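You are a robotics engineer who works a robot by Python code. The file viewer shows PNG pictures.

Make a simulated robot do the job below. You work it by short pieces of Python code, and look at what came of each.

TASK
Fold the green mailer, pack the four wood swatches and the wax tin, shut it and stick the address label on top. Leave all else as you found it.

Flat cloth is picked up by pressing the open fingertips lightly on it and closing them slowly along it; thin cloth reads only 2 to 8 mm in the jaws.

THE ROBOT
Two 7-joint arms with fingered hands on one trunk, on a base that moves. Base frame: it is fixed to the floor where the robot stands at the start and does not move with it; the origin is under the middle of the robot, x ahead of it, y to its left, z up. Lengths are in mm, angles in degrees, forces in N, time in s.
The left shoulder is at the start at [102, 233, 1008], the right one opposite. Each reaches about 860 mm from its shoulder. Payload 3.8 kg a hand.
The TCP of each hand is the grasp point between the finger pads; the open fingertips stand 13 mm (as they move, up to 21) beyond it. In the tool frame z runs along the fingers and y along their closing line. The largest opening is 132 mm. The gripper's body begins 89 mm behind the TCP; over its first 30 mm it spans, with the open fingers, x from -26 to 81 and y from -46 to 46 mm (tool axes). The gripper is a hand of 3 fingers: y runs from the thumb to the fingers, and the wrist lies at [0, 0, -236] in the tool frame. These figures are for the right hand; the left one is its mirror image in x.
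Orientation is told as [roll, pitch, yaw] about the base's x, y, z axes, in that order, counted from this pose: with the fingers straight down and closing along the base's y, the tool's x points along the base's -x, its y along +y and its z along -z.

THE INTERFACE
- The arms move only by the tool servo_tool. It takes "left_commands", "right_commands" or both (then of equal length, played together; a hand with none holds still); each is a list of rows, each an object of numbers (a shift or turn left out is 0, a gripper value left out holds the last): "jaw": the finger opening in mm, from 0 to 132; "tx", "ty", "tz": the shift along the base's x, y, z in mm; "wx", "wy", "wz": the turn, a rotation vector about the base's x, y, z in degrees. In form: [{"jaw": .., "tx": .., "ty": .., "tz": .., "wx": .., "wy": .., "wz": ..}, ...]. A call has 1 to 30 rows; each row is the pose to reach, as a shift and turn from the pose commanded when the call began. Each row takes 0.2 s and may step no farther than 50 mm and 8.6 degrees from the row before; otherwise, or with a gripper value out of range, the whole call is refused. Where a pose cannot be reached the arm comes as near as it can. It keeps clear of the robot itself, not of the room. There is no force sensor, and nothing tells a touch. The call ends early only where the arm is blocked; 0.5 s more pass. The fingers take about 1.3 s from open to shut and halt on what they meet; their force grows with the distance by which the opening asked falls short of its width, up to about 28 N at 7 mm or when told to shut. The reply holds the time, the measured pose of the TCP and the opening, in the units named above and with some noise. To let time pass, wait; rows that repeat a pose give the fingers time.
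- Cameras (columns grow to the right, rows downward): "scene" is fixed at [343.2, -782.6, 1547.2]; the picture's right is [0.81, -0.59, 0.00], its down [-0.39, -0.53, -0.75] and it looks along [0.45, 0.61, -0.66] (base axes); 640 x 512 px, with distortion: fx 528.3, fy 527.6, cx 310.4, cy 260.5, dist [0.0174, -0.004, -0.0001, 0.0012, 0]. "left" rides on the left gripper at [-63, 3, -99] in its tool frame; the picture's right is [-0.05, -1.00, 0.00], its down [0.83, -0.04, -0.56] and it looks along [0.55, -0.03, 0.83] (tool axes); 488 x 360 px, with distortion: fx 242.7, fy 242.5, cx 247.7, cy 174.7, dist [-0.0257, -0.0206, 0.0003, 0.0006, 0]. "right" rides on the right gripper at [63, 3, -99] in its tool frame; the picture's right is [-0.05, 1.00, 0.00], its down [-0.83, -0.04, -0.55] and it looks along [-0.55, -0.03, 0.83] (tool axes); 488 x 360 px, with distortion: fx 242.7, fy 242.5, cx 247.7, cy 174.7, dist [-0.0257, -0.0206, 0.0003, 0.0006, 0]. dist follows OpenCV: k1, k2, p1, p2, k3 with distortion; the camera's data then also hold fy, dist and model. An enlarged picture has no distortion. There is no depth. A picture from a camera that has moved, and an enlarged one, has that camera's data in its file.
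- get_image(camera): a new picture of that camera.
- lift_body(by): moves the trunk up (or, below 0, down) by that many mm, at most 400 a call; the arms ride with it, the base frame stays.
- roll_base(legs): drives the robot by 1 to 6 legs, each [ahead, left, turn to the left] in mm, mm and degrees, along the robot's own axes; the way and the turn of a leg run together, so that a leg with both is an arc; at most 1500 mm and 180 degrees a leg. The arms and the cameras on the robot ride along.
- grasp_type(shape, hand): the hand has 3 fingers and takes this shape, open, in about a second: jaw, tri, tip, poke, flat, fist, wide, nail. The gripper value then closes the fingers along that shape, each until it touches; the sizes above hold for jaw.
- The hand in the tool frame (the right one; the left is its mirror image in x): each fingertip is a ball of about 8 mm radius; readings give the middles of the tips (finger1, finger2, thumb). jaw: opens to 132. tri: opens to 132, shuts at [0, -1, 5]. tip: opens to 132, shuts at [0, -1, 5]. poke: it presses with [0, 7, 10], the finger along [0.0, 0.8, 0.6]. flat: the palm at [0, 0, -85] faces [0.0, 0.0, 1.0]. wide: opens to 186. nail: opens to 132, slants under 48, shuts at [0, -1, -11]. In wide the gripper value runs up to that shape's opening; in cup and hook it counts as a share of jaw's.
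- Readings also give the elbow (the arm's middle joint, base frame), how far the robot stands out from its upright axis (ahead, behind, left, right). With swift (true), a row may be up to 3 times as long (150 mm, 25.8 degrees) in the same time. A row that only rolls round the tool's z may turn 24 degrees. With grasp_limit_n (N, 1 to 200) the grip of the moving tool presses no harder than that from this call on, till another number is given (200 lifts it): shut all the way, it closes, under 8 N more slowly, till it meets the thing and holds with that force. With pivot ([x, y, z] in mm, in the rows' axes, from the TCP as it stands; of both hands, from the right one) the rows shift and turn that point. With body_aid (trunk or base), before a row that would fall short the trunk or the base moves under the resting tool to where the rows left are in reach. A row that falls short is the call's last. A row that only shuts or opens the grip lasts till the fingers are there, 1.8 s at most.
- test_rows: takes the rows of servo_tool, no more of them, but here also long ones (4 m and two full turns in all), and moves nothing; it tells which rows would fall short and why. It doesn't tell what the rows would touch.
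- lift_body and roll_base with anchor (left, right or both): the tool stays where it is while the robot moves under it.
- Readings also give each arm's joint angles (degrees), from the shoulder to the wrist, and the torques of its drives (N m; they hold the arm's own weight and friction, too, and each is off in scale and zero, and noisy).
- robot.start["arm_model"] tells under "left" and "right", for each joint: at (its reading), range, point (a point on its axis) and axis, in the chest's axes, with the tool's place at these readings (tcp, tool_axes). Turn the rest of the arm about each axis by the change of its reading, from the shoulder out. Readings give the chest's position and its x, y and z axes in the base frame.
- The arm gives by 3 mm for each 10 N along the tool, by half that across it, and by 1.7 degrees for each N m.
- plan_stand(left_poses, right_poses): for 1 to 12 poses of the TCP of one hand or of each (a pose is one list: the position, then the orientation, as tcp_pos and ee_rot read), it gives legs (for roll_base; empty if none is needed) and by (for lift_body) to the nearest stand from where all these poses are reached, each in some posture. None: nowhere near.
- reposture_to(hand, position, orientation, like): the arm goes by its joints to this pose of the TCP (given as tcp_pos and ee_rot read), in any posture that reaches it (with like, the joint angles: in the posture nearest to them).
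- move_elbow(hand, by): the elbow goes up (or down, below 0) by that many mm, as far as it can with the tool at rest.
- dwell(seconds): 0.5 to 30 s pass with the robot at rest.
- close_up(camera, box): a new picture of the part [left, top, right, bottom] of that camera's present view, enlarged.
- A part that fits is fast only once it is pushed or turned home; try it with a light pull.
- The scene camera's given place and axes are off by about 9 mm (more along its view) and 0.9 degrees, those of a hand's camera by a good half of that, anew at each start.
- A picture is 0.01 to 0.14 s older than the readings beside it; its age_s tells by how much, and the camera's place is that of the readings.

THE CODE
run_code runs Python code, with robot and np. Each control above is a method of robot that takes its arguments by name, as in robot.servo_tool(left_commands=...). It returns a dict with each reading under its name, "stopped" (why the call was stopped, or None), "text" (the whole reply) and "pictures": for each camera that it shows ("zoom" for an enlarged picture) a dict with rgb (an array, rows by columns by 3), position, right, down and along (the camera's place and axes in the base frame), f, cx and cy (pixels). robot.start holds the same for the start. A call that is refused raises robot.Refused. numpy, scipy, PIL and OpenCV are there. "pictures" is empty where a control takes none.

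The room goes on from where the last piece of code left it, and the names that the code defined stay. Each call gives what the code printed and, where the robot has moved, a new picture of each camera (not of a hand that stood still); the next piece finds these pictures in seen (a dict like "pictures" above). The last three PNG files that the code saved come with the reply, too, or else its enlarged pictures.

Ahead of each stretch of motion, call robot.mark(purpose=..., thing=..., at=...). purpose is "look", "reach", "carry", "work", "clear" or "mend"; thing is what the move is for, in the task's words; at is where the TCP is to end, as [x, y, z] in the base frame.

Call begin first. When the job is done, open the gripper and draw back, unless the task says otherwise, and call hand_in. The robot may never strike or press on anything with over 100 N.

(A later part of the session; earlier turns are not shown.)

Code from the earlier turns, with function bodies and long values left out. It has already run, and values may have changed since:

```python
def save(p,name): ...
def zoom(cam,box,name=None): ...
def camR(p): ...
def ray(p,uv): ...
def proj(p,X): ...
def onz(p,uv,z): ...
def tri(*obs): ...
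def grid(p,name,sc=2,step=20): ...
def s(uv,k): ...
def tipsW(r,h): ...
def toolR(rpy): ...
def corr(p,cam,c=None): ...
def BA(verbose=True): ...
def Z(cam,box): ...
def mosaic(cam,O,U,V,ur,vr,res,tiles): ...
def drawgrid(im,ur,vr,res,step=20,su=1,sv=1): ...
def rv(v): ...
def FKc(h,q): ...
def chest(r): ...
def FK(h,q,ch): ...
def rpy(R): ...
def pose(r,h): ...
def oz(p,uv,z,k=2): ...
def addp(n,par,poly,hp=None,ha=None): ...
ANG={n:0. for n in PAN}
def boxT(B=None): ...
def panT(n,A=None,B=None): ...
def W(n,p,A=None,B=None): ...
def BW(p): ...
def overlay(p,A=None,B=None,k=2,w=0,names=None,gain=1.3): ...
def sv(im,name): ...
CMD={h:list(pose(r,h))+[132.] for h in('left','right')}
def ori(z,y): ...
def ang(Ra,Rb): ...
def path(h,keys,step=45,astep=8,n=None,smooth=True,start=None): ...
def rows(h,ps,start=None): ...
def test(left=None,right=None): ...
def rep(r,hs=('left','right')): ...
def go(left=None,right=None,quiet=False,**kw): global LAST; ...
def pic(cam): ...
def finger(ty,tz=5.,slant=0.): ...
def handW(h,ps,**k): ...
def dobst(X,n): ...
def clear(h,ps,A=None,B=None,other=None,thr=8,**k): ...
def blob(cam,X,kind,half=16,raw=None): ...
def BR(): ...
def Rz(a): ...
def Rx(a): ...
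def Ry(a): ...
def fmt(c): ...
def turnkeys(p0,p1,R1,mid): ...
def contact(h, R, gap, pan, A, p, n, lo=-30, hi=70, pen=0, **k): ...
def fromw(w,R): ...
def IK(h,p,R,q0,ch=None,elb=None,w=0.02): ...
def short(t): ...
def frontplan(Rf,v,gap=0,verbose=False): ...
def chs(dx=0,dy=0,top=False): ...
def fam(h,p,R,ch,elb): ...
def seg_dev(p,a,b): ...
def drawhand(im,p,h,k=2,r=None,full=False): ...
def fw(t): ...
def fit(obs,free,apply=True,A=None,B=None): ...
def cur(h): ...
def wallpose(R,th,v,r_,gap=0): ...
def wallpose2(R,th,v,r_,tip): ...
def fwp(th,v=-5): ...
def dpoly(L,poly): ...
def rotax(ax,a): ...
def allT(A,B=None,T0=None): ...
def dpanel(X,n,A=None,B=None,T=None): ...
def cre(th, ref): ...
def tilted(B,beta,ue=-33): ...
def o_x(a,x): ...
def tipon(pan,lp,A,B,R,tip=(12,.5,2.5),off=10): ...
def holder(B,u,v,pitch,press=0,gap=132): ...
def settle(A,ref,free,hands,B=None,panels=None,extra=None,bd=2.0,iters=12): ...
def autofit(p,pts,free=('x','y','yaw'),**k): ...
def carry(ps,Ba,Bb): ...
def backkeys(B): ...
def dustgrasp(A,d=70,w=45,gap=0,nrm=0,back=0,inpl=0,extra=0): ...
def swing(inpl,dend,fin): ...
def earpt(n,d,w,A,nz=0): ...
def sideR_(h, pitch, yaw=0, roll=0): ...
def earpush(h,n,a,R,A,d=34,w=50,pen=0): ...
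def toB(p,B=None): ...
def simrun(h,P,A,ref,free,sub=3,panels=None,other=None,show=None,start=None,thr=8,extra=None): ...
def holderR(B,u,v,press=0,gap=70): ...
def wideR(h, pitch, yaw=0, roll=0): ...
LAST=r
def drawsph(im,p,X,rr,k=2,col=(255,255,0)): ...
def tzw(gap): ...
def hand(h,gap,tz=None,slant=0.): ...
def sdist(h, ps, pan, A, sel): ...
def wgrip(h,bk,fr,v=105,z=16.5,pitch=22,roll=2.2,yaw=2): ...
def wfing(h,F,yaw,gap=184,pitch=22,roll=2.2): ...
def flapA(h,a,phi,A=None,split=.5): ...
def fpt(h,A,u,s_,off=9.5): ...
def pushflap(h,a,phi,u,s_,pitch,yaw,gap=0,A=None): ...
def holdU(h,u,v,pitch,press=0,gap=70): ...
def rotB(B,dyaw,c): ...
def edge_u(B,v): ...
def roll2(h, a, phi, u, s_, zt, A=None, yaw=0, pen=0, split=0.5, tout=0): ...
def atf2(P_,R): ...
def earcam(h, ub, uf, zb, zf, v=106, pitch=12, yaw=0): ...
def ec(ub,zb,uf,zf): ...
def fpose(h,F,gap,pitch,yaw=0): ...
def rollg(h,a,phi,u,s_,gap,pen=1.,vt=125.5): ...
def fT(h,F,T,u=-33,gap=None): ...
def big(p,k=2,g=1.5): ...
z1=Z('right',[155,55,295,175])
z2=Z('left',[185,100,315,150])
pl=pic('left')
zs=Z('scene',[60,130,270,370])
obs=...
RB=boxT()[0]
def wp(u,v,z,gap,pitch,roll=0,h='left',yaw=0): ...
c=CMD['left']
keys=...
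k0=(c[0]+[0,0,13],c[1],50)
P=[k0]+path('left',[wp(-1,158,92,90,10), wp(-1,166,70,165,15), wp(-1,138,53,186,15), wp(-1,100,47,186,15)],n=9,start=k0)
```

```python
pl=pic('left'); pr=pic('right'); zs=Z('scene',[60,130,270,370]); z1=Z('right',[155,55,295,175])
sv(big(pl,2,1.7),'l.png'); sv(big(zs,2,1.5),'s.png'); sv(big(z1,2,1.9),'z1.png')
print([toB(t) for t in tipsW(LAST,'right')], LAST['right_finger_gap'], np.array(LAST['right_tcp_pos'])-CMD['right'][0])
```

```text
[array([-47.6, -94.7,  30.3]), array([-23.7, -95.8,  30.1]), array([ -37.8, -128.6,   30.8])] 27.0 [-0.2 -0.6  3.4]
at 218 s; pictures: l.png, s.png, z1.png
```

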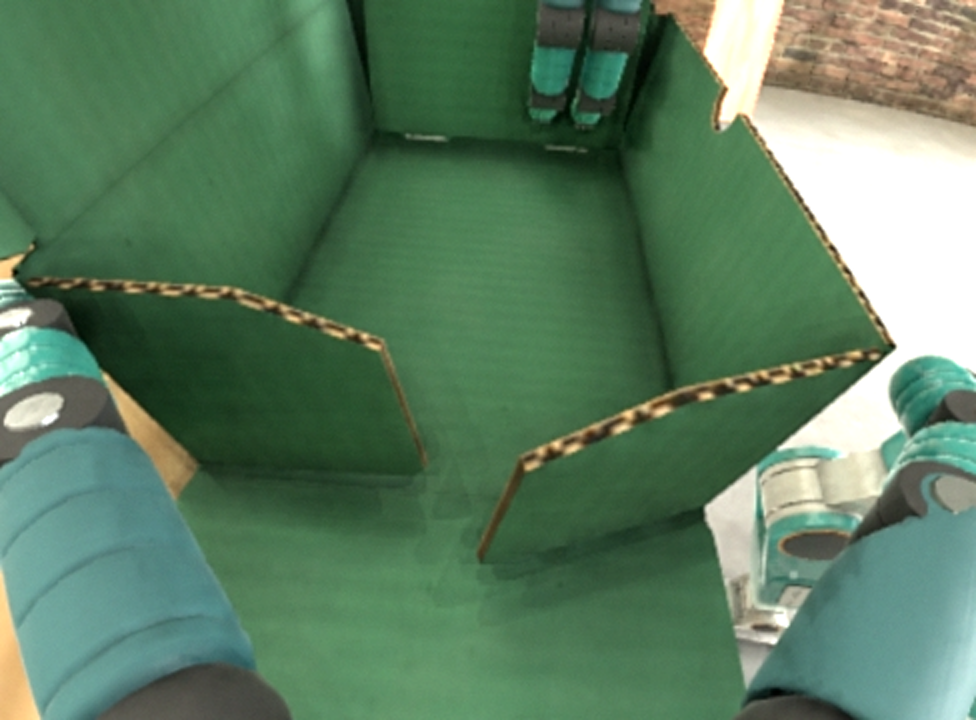

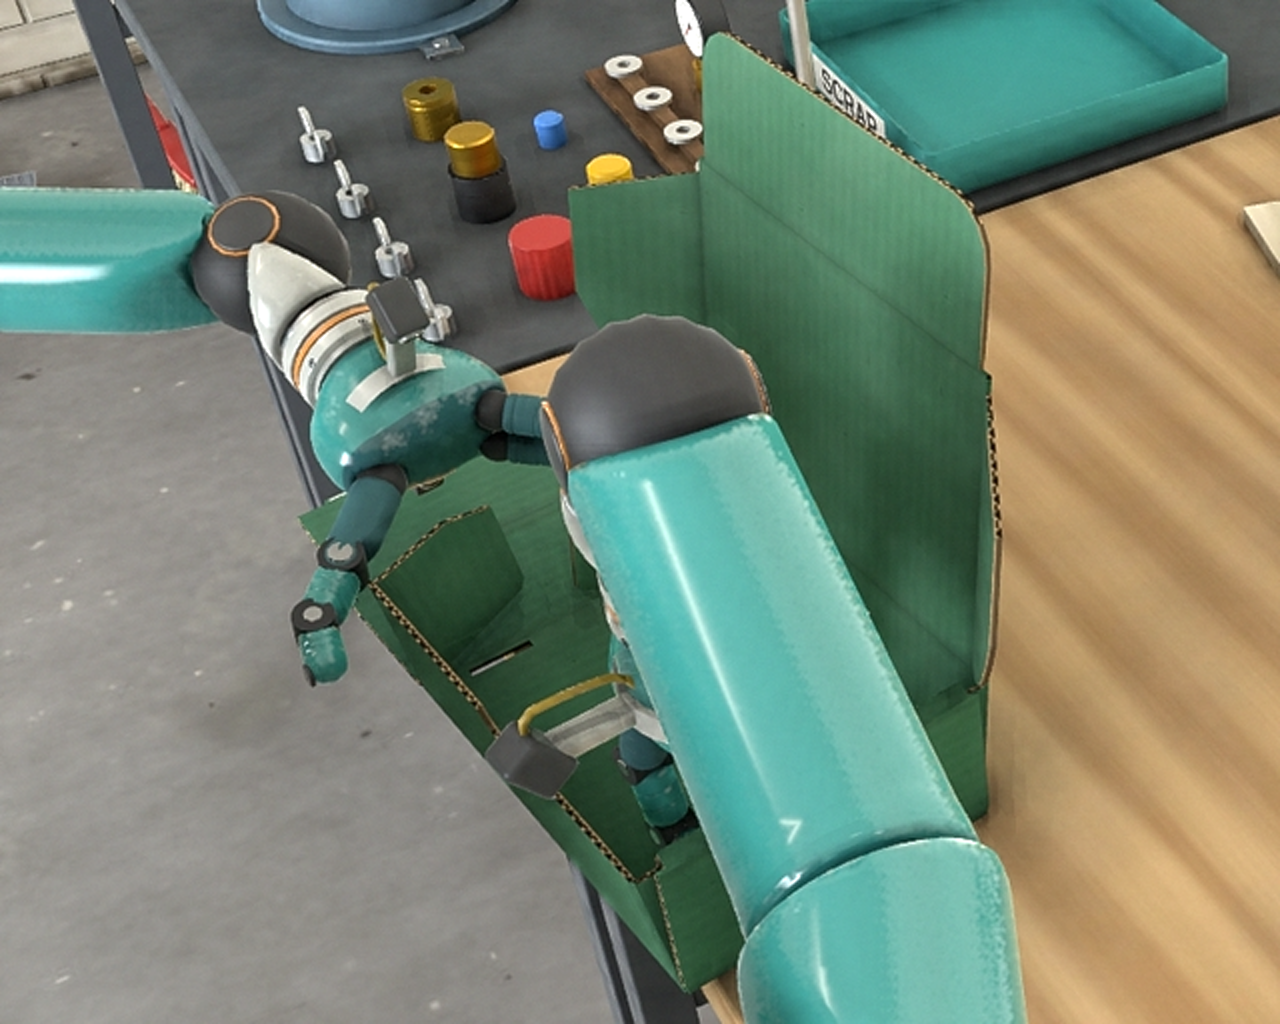

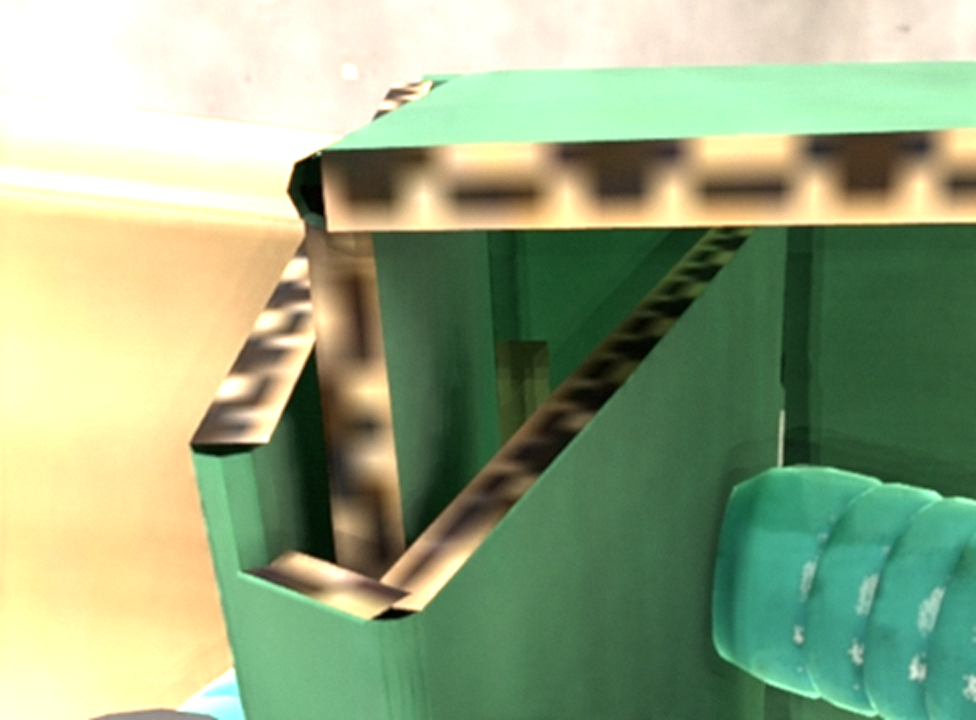

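```python
obs=[('front',[-148,112.3,0],pl,s((888,348),2)),('front',[-148,-112.3,0],pl,s((668,16),2)),('front',[-138,0,0],pl,s((720,128),2)),
('earFL',[-82,182,0],pl,s((482,558),2)),('earFL',[-130,182,0],pl,s((524,461),2)),('earBL',[130,182,0],pl,s((382,344),2)),('earBL',[82,182,0],pl,s((424,463),2)),('earBL',[143,157,0],pl,s((234,294),2)),('back',[148,112.3,0],pl,s((18,276),2)),
('sideL',[-76,115.5,0],pl,s((704,510),2)),('sideL',[76,115.5,0],pl,s((199,466),2)),
('front',[-148,112.3,0],zs,s((371,585),2)),('front',[-148,-112.3,0],zs,s((636,880),2)),('innerL',[-69,266.3,0],zs,s((300,518),2)),
('sideR',[-76,-115.5,0],zs,s((686,990),2)),('sideR',[76,-115.5,0],zs,s((986,816),2)),('lid',[293.5,-104.5,0],zs,s((988,375),2)),('lid',[293.5,104.5,0],zs,s((701,160),2)),
('dustL',[264,168,0],zs,s((569,188),2)),('dustR',[264,-168,0],zs,s((998,535),2)),
('front',[-148,-112.3,0],z1,s((325,190),2)),('sideR',[-76,-115.5,0],z1,s((408,86),2)),('innerR',[[-72,-195,0],[-69,-266.3,0]],z1,s((730,232),2)),('innerR',[-25,-266.3,-1.5],pl,s((541,145),2))]
fit(obs,['x','y','yaw','front','back','lid','earFL','earBL','dustL','dustR','innerR'])
RB=boxT()[0]
print('L',[toB(t) for t in tipsW(LAST,'left')]); print('R',[toB(t) for t in tipsW(LAST,'right')]); print(rpy(CMD['right'][1]))
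sv(overlay(pl),'l.png')
for u in (0,):
  for v in (100,92):
    print(fmt(clear('left',wp(u,v,47,152,15))), toB(CMD['left'][0]), toB(wp(u,v,47,152,15)[0]))
```

```text
{'x': 567.2, 'y': -81.6, 'yaw': 4.6, 'front': 82.7, 'back': 82.7, 'lid': 0.0, 'earFL': 68.8, 'earBL': 88.3, 'dustL': 34.9, 'dustR': 32.4, 'innerR': 106.0} res mm [1.2 2.  1.7 0.8 0.8 0.3 0.3 0.2 0.7 1.1 1.5 1.  1.6 1.9 1.8 2.6 1.7 0.8 0.8 1.9 1.3 0.7 0.  1.3]
L [array([ 94.6, 115.8,  62.1]), array([ 86.6, 115. ,  37.4]), array([-112.7,  102.8,   48.9])]
R [array([-48. , -89.7,  30.3]), array([-24.1, -89.4,  30.1]), array([ -36.2, -123. ,   30.8])]
[ 1.8 -0.   7. ]
front/th.1:-8 back/f1.1:-10 lid/f1.1:3 earFL/th.2:-8 earBL/f1.2:-9 dustL/f1.2:5 [-11.8  94.8  43.6] [ -0. 100.  47.]
front/th.2:-9 back/f1.1:-10 lid/f1.2:1 earFL/th.3:-8 earBL/f1.3:-10 dustL/f1.4:3 [-11.8  94.8  43.6] [-0. 92. 47.]
at 218 s; pictures: l.png
```

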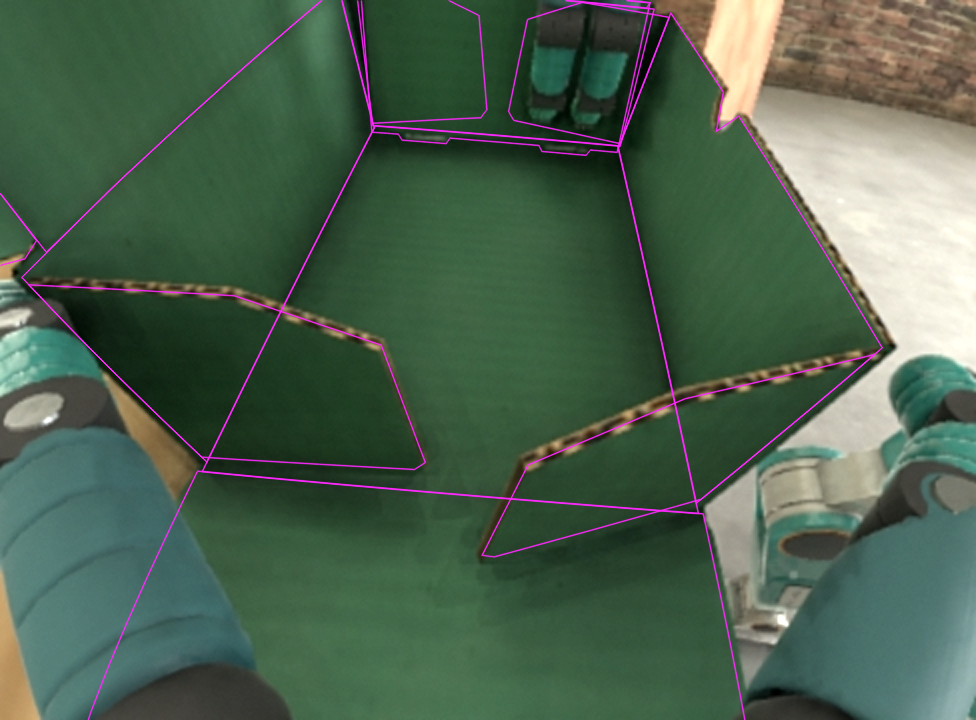

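```python
PL=[wp(1,108,47,186,15),wp(0,100,47,176,15),wp(0,96,47,160,15),wp(0,95,47,145,15)]
PL+= [(PL[-1][0],PL[-1][1],138.)]*3
kR=fT('right',(70,38),(125,28))
PR=[tuple(CMD['right'])]*2+path('right',[kR],n=4)+[kR]
print(kR[2],fmt(clear('right',kR,thr=3)),short(test(PL,PR)))
robot.mark(purpose='mend',thing='green mailer: right the front and back walls',at=list(map(float,PL[-1][0])))
r=go(left=PL,right=PR)
pl=pic('left'); z1=Z('right',[155,55,295,175])
sv(overlay(pl,dict(ANG,front=90,back=90)),'l.png'); sv(big(z1,2,1.9),'z1.png')
print('L',[toB(t) for t in tipsW(LAST,'left')]); print('R',[toB(t) for t in tipsW(LAST,'right')])
```

```text
38.90169943749474 earFR/thtip:2 sideR/thtip:-1 every row is in reach
NOTE ["left joints allow a turn about the tool's z of: [200.0, -180.0]", "right joints allow a turn about the tool's z of: [190.0, -150.0]"]
left tcp [558.9  15.1 849.1] err [-0.5  0.3  0.7] aerr [-0.1  0.1 -0.1] gap 169.5 tips [[-12.3, 92.8, -7.1], [11.9, 89.9, -4.4], [0.6, -90.5, -7.1]] 
    q [37.7, 59.4, -24.1, 106.6, 127.5, -50.2, 14.0] tau [9.65, 7.43, 6.49, 2.99, 0.65, 0.07, -0.01] elbow [290.0, 404.4, 923.3]
right tcp [ 542.2 -182.6  838.8] err [-0.  -0.3 -0. ] aerr [ 0.1 -0.2 -0. ] gap 42.0 tips [[11.4, 27.0, 5.3], [-11.9, 28.7, 5.0], [-0.1, -30.3, 4.2]] 
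    q [79.4, 52.8, -48.4, 117.3, 80.8, -94.0, -18.4] tau [13.08, 5.45, 5.85, 1.21, 0.04, 0.3, -0.07] elbow [446.8, -497.0, 1006.2]
t 220.0 stopped None chest [144.5, -89.3, 1100.2]
L [array([ 92.4, 100.6,  61.7]), array([ 89.5, 104.2,  37.6]), array([-90.9, 104.3,  49.7])]
R [array([-44.4, -71.1,  37.5]), array([-21.1, -69.5,  38.2]), array([ -32.9, -127.7,   28.3])]
at 220 s; pictures: scene, right, left, l.png, z1.png
```

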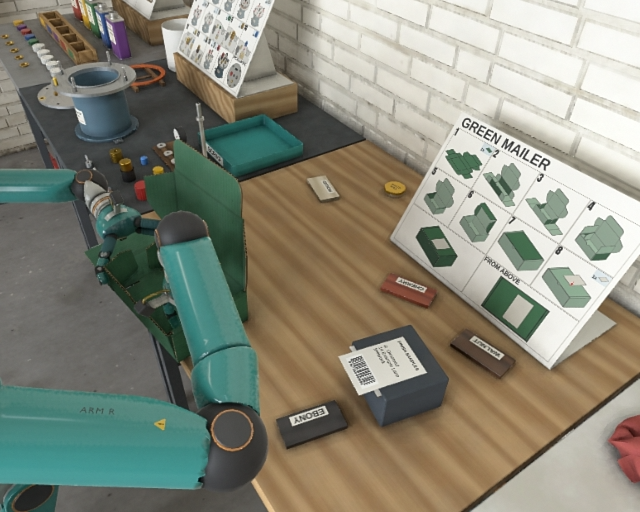

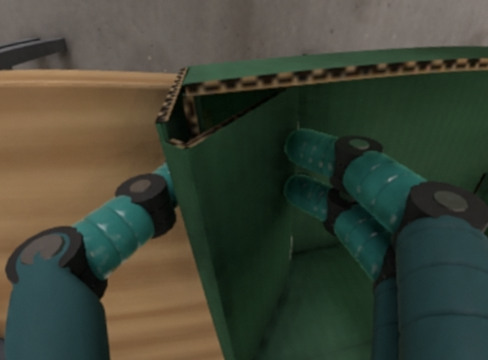

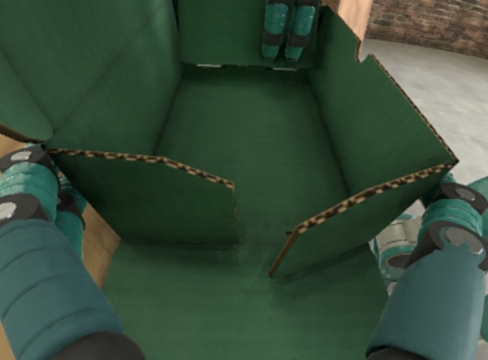

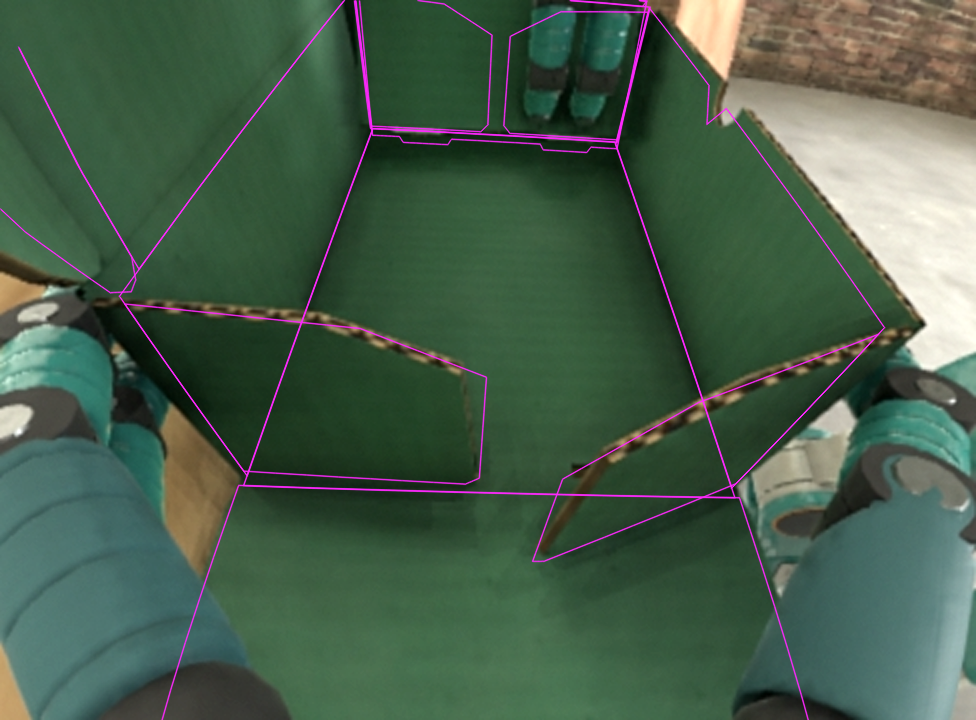

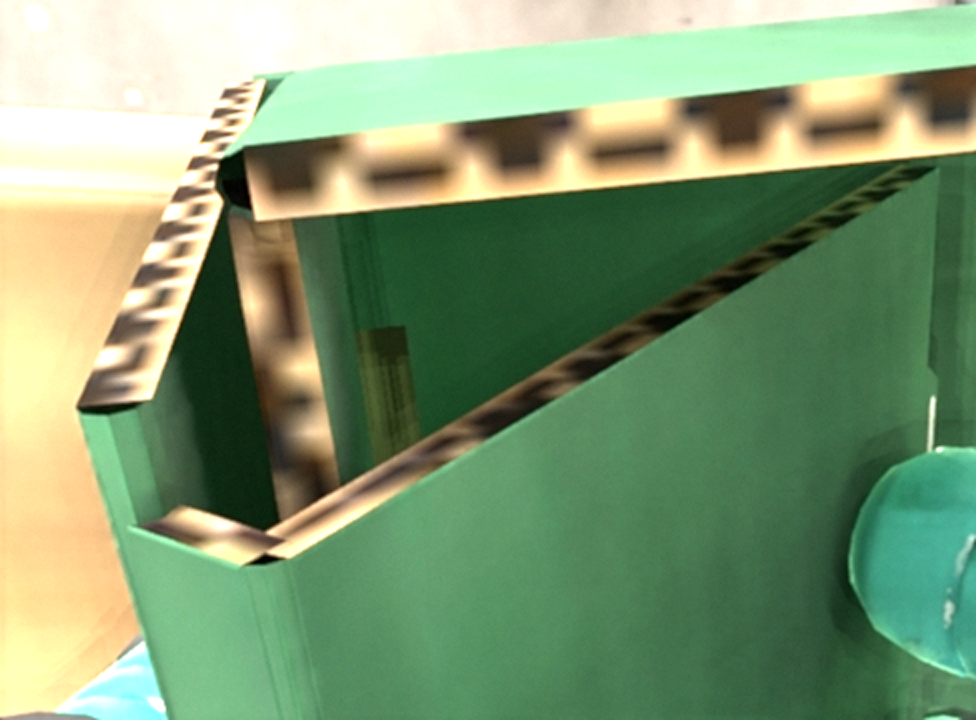

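```python
print(LAST['text']); print([k for k in LAST.keys()])
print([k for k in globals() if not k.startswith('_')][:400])
import linecache
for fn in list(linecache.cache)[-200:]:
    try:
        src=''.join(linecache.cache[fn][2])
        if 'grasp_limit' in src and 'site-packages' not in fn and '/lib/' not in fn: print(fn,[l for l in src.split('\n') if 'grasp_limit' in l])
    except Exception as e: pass
```

```text
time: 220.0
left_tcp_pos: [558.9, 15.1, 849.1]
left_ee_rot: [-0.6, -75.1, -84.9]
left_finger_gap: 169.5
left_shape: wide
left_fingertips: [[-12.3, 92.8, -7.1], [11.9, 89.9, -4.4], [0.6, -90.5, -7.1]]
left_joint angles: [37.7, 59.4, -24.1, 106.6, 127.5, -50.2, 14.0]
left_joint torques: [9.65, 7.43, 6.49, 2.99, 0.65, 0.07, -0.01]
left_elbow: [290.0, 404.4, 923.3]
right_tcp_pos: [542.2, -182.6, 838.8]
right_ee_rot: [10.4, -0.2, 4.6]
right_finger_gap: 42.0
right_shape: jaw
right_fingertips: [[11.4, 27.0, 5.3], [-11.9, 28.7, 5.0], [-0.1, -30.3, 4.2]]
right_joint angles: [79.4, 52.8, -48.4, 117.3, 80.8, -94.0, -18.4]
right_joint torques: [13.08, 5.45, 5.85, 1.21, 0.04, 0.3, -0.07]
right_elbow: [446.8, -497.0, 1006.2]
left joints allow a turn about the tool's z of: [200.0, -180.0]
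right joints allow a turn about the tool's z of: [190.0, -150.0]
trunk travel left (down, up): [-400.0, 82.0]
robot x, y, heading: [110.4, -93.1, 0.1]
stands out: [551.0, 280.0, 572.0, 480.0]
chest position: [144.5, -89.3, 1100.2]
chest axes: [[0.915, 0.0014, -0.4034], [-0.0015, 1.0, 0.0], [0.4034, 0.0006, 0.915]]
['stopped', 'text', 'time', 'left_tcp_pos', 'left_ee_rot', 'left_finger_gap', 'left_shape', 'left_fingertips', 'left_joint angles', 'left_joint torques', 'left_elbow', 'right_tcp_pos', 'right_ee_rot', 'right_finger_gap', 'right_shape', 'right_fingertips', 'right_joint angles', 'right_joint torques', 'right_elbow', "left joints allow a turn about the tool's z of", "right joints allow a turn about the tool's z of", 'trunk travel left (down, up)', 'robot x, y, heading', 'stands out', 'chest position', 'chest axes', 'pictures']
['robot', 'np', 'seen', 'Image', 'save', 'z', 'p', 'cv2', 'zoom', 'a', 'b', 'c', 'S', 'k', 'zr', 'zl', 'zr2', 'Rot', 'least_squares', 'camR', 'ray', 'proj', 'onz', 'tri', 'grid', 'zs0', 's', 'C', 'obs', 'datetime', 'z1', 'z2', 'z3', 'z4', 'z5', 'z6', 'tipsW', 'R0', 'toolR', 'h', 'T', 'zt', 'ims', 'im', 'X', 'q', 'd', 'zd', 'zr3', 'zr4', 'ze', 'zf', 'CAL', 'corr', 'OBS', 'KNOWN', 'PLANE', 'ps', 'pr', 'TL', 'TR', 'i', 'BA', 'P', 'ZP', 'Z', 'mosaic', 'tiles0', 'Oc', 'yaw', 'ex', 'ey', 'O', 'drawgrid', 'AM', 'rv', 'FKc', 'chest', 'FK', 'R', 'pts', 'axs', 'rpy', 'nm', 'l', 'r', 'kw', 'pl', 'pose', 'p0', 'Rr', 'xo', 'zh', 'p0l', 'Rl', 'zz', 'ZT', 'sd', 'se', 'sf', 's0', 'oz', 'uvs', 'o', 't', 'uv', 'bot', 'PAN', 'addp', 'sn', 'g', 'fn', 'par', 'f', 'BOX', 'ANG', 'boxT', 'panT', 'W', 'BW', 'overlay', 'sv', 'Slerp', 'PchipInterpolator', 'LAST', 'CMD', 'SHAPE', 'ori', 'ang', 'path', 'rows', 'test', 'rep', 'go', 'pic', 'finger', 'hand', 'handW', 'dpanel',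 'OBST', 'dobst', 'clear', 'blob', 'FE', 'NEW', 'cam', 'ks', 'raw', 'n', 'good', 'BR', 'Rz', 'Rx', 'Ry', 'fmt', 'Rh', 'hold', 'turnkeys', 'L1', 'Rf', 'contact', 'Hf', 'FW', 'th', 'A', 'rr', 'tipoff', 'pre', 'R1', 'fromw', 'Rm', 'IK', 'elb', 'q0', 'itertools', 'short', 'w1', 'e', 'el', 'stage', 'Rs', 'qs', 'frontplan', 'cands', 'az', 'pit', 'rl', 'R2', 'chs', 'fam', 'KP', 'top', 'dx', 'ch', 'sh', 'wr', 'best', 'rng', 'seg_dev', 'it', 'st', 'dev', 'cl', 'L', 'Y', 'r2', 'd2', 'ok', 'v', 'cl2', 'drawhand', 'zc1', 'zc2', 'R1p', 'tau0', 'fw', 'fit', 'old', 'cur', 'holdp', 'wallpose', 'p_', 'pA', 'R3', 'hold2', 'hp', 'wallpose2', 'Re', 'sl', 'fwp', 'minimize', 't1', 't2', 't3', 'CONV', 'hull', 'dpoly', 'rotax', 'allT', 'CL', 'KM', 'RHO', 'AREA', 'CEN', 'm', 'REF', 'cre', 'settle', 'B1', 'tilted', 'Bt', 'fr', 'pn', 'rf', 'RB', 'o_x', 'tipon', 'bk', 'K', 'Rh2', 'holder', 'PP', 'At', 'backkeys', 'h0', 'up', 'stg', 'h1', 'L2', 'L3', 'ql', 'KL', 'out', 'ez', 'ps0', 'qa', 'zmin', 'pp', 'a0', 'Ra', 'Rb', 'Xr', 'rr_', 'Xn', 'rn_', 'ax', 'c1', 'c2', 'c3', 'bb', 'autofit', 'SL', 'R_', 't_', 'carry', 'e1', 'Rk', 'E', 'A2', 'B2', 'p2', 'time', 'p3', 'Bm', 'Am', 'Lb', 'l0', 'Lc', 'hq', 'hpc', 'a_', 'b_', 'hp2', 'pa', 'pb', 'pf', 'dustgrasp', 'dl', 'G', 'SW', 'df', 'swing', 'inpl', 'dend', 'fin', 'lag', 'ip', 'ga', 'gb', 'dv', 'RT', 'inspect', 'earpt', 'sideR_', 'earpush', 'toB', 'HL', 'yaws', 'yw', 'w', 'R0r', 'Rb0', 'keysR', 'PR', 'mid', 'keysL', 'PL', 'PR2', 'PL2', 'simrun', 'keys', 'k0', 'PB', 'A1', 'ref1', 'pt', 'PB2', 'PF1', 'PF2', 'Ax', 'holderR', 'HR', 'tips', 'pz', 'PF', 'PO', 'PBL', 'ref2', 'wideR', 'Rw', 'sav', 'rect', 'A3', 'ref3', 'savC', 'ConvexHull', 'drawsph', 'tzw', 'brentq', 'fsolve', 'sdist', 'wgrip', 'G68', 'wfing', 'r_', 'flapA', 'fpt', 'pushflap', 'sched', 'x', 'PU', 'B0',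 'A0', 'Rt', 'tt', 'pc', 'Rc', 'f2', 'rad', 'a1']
at 220 s; pictures: none, as the robot has not moved
```

```python
cs=sorted([k for k in linecache.cache if k.startswith('code')],key=lambda x:int(x[4:]))
print(len(cs),cs[:3],cs[-3:])
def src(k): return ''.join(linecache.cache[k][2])
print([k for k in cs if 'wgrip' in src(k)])
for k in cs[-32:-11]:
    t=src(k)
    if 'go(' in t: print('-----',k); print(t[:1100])
```

```text
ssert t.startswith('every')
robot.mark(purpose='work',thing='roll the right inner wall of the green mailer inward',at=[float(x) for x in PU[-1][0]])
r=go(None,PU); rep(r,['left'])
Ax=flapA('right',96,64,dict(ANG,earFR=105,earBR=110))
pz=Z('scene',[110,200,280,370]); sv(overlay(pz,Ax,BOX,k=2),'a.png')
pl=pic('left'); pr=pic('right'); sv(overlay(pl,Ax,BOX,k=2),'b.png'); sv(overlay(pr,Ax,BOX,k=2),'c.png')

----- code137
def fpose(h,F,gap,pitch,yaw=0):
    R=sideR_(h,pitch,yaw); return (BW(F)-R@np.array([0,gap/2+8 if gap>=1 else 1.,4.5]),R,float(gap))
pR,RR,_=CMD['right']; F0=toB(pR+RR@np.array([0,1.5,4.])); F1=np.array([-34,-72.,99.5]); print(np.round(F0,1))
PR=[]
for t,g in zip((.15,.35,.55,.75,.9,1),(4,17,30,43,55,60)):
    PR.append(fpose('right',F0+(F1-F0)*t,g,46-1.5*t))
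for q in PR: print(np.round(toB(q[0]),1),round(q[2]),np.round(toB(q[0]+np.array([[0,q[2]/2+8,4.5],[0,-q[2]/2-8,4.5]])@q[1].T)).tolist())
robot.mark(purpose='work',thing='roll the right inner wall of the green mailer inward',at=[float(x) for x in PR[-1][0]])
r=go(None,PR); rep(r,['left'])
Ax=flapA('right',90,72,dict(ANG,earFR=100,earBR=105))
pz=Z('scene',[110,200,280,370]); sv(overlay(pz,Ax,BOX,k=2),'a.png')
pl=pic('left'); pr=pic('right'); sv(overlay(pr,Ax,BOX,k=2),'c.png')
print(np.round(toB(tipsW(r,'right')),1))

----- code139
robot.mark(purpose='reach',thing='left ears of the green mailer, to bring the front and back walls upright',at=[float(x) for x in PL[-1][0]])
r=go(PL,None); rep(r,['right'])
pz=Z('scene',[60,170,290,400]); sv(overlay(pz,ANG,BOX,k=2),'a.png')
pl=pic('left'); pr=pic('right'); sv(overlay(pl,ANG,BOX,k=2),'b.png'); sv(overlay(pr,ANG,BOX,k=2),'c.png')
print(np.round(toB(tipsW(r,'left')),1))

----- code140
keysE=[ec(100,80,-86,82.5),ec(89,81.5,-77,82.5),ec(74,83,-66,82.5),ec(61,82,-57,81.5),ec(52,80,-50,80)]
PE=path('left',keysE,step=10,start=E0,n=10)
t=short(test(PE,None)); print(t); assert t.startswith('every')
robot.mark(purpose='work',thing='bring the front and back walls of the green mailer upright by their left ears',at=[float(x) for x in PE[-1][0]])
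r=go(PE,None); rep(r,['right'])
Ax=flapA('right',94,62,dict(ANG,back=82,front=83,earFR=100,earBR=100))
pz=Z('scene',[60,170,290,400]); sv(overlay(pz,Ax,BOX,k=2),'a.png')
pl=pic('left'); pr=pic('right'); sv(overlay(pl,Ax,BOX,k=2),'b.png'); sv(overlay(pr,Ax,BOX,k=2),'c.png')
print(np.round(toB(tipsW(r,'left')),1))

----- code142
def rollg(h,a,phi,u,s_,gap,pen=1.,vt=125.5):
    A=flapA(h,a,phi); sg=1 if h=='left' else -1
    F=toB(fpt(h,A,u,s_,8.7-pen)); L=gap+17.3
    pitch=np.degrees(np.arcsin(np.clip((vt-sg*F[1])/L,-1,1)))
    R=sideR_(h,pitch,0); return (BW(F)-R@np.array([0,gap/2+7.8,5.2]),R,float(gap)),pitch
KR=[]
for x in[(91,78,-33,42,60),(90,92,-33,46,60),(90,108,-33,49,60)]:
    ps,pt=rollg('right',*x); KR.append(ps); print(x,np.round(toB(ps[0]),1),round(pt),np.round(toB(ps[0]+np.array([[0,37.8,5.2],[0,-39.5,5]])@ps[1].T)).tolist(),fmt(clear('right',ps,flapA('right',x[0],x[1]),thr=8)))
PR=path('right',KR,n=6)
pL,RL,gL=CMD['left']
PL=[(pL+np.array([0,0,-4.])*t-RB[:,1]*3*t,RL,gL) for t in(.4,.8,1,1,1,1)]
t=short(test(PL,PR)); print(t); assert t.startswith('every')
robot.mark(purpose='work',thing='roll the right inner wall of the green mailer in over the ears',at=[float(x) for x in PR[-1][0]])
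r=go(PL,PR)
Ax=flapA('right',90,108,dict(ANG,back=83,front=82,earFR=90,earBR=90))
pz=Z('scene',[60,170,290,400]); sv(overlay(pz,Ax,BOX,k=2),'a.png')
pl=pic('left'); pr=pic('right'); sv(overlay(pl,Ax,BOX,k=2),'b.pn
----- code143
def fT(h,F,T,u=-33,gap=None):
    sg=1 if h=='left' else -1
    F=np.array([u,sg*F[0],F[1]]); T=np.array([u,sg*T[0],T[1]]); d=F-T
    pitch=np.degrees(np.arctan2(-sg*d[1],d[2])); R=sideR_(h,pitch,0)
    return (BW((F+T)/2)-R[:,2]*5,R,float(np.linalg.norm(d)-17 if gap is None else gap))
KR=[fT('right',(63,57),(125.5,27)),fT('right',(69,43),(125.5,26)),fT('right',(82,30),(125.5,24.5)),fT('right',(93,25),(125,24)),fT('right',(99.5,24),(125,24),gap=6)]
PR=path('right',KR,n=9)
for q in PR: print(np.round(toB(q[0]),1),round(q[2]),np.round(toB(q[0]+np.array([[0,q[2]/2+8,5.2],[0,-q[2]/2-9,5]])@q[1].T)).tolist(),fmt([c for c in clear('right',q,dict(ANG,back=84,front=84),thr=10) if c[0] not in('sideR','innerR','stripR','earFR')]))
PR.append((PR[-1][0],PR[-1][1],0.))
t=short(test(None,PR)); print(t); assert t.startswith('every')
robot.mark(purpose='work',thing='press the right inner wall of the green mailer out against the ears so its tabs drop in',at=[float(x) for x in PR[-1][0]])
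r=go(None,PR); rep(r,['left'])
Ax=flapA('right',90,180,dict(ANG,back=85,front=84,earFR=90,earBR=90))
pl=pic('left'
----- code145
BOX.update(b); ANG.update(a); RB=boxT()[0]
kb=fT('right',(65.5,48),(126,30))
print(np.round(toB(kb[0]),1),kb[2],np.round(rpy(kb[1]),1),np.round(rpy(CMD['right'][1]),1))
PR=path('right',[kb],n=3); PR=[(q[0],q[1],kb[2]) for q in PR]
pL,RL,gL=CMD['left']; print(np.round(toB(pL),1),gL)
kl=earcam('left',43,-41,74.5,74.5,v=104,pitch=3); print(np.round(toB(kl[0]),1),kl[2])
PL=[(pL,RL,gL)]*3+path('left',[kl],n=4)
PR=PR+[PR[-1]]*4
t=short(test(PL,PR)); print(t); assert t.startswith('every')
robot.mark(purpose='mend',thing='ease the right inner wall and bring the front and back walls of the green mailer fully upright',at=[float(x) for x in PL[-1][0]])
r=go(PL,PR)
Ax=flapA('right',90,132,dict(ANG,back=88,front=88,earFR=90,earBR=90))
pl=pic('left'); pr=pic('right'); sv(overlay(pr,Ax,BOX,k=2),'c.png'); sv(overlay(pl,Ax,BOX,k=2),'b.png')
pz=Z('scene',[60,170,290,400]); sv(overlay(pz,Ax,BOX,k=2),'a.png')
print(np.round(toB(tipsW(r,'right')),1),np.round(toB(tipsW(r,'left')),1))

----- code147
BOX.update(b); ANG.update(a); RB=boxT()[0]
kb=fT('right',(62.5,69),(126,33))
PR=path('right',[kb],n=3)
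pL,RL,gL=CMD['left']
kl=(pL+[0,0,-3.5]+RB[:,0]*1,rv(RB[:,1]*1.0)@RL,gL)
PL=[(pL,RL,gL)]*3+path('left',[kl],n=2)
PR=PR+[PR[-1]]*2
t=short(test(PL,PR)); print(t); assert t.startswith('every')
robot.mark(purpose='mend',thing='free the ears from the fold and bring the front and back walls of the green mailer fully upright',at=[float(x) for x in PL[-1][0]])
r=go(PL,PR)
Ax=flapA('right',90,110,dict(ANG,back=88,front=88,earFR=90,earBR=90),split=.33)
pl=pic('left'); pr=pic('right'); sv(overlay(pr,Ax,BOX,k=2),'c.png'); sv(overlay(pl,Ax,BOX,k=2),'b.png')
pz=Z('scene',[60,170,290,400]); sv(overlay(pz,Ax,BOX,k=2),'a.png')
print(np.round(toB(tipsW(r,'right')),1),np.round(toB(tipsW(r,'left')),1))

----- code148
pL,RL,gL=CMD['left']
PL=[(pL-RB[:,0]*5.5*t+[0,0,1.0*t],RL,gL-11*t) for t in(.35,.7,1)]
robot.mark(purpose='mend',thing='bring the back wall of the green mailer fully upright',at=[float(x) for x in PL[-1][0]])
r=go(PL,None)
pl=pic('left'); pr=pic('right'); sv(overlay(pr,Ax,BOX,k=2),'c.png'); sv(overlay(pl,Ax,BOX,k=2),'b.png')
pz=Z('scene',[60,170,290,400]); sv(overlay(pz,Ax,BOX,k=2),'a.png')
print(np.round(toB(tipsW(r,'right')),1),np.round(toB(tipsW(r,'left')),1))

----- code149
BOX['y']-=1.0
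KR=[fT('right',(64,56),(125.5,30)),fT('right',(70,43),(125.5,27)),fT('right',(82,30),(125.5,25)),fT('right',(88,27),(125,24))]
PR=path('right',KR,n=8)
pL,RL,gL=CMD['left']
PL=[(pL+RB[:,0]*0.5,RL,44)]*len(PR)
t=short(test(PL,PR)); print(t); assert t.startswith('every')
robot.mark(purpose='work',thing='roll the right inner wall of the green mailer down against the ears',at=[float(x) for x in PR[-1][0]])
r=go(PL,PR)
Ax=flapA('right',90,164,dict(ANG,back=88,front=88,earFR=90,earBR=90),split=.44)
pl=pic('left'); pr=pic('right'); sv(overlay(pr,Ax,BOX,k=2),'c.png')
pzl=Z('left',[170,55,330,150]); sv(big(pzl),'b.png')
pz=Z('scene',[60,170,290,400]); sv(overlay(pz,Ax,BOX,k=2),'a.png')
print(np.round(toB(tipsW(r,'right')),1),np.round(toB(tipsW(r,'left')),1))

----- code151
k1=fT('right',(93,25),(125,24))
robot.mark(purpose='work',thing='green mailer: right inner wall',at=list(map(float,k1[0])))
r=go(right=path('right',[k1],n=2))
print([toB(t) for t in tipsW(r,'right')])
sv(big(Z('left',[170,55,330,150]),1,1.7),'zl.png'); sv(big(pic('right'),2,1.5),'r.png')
at 220 s; pictures: none, as the robot has not moved
```

```python
print(len(cs),cs[:3]); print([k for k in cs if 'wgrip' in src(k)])
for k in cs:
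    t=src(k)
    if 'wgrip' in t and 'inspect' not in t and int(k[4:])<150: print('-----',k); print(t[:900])
z4=Z('left',[150,0,340,90]); sv(big(z4,2,2.0),'z4.png')
```

```text
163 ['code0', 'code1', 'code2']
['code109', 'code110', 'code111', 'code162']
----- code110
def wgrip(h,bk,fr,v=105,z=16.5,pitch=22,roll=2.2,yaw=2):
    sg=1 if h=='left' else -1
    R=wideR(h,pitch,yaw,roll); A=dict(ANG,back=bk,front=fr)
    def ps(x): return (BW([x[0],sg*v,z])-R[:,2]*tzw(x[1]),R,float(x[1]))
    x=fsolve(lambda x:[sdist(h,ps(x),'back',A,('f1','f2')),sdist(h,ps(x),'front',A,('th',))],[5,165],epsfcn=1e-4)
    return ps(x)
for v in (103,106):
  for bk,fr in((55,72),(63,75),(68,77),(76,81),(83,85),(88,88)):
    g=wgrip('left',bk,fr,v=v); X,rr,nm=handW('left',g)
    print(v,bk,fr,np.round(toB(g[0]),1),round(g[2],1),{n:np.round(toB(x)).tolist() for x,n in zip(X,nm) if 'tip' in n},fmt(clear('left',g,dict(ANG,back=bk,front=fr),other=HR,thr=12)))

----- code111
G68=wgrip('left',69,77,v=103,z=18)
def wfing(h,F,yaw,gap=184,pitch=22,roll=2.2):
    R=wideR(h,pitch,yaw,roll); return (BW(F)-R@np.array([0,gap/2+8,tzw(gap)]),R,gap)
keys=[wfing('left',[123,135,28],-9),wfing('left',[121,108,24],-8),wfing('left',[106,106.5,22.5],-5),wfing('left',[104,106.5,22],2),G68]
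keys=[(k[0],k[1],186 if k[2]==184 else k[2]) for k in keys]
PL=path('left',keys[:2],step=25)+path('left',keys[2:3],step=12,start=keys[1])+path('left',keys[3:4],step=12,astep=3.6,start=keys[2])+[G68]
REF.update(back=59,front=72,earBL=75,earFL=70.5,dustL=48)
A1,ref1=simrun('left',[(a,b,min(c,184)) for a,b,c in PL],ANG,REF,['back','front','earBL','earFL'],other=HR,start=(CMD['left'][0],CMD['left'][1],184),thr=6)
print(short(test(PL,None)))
at 221 s; pictures: z4.png
```

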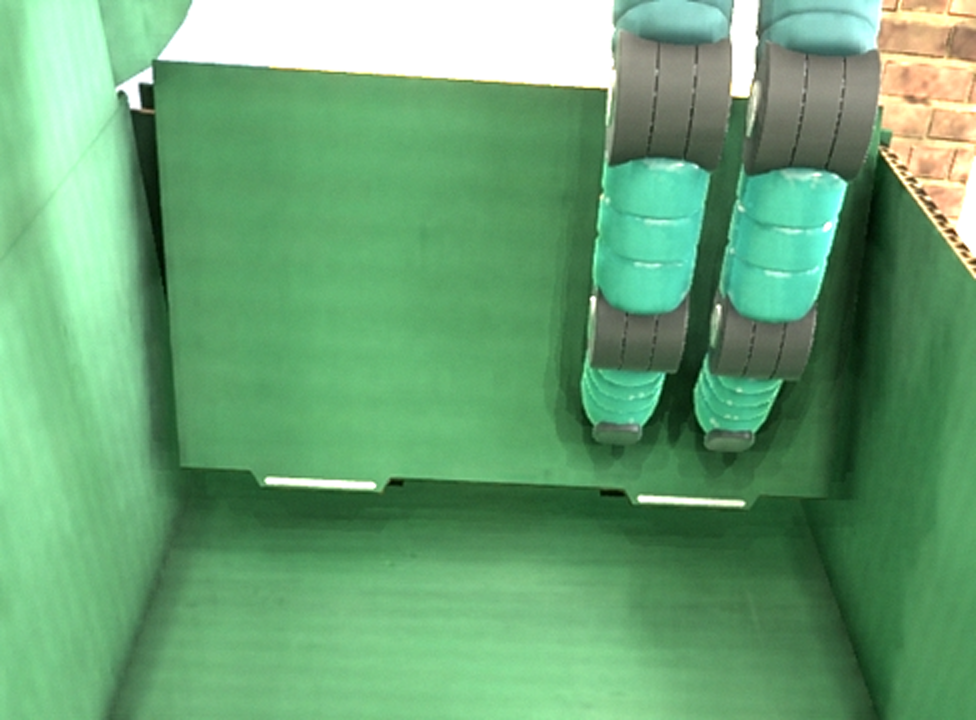

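```python
kb=fT('right',(62.5,66),(125.5,32))
PR=path('right',[kb],n=4)
c=CMD['left']; PL=[(c[0],c[1],g) for g in (120.,100.,100.,100.)]
print(kb[2],short(test(PL,PR)))
robot.mark(purpose='mend',thing='green mailer: free the ears and right the walls',at=list(map(float,kb[0])))
r=go(left=PL,right=PR)
pl=pic('left'); z1=Z('right',[155,35,335,175])
sv(overlay(pl,dict(ANG,front=90,back=90)),'l.png'); sv(big(z1,2,1.9),'z1.png')
print('L',[toB(t) for t in tipsW(LAST,'left')]); print('R',[toB(t) for t in tipsW(LAST,'right')])
```

```text
54.58910531638176 every row is in reach
NOTE ["left joints allow a turn about the tool's z of: [200.0, -180.0]", "right joints allow a turn about the tool's z of: [200.0, -140.0]"]
left tcp [559.   14.2 850.4] err [-0.4 -0.6  2. ] aerr [-0.1 -0.1 -0. ] gap 157.6 tips [[-11.8, 82.2, -0.9], [12.3, 81.0, 0.1], [-0.6, -83.4, -1.2]] 
    q [37.7, 59.4, -24.0, 106.7, 127.5, -50.2, 13.9] tau [8.37, 6.95, 4.66, 2.98, 0.23, 0.04, 0.13] elbow [290.0, 404.4, 923.3]
right tcp [ 540.9 -178.   854.6] err [-1.2  2.3  0.3] aerr [-0.4 -0.  -0. ] gap 58.5 tips [[12.3, 34.7, 4.5], [-11.7, 34.4, 4.4], [-0.6, -40.2, 4.2]] 
    q [68.4, 59.0, -37.6, 118.5, 88.9, -80.7, -28.2] tau [12.04, 6.24, 6.13, 1.82, 0.26, 0.59, -0.01] elbow [403.5, -543.1, 988.4]
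t 221.9 stopped None chest [144.4, -89.3, 1100.2]
L [array([81.8, 93.9, 61.2]), array([80.6, 99.2, 37.7]), array([-83.8,  97.2,  50.3])]
R [array([-46.3, -61.2,  66. ]), array([-22.3, -61.5,  66. ]), array([ -33.4, -127.5,   31.1])]
at 222 s; pictures: scene, right, left, l.png, z1.png
```

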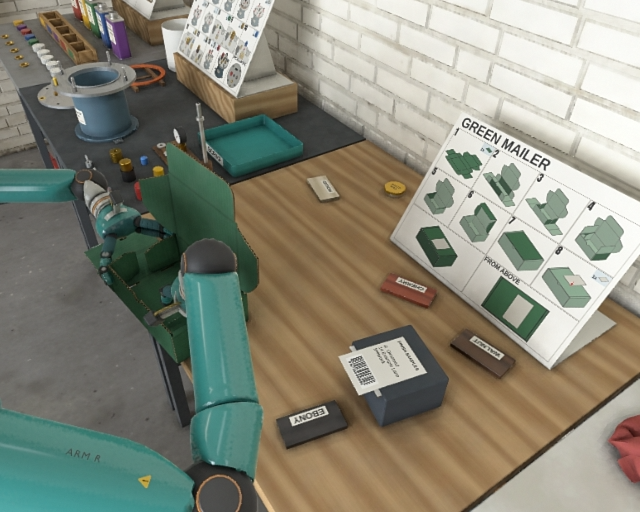

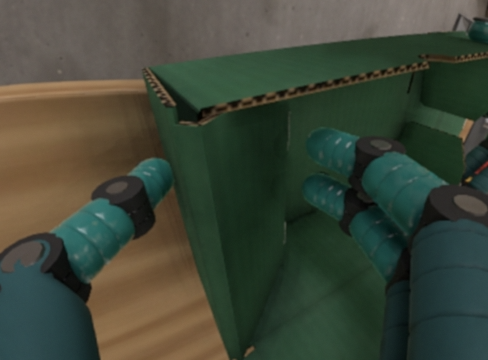

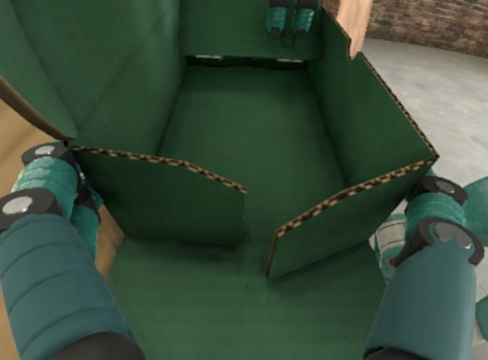

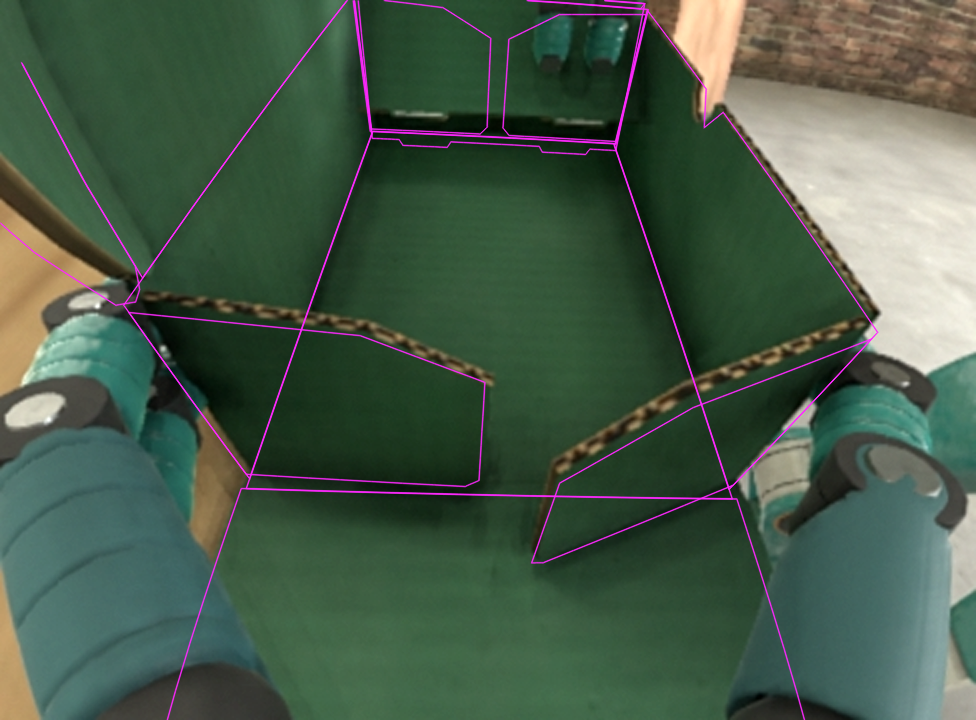

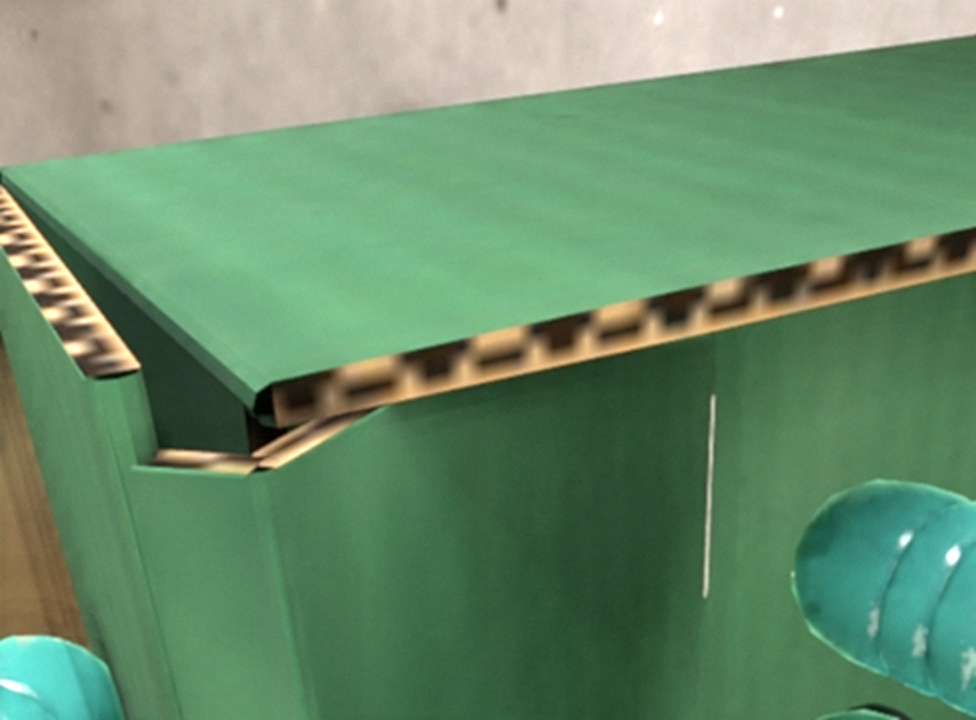

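```python
zs=Z('scene',[60,130,270,370]); z4=Z('left',[150,0,340,90]); pr=pic('right')
sv(big(zs,2,1.5),'s.png'); sv(big(z4,2,2.1),'z4.png'); sv(big(pr,2,1.8),'r.png')
```

```text
at 222 s; pictures: s.png, z4.png, r.png
```

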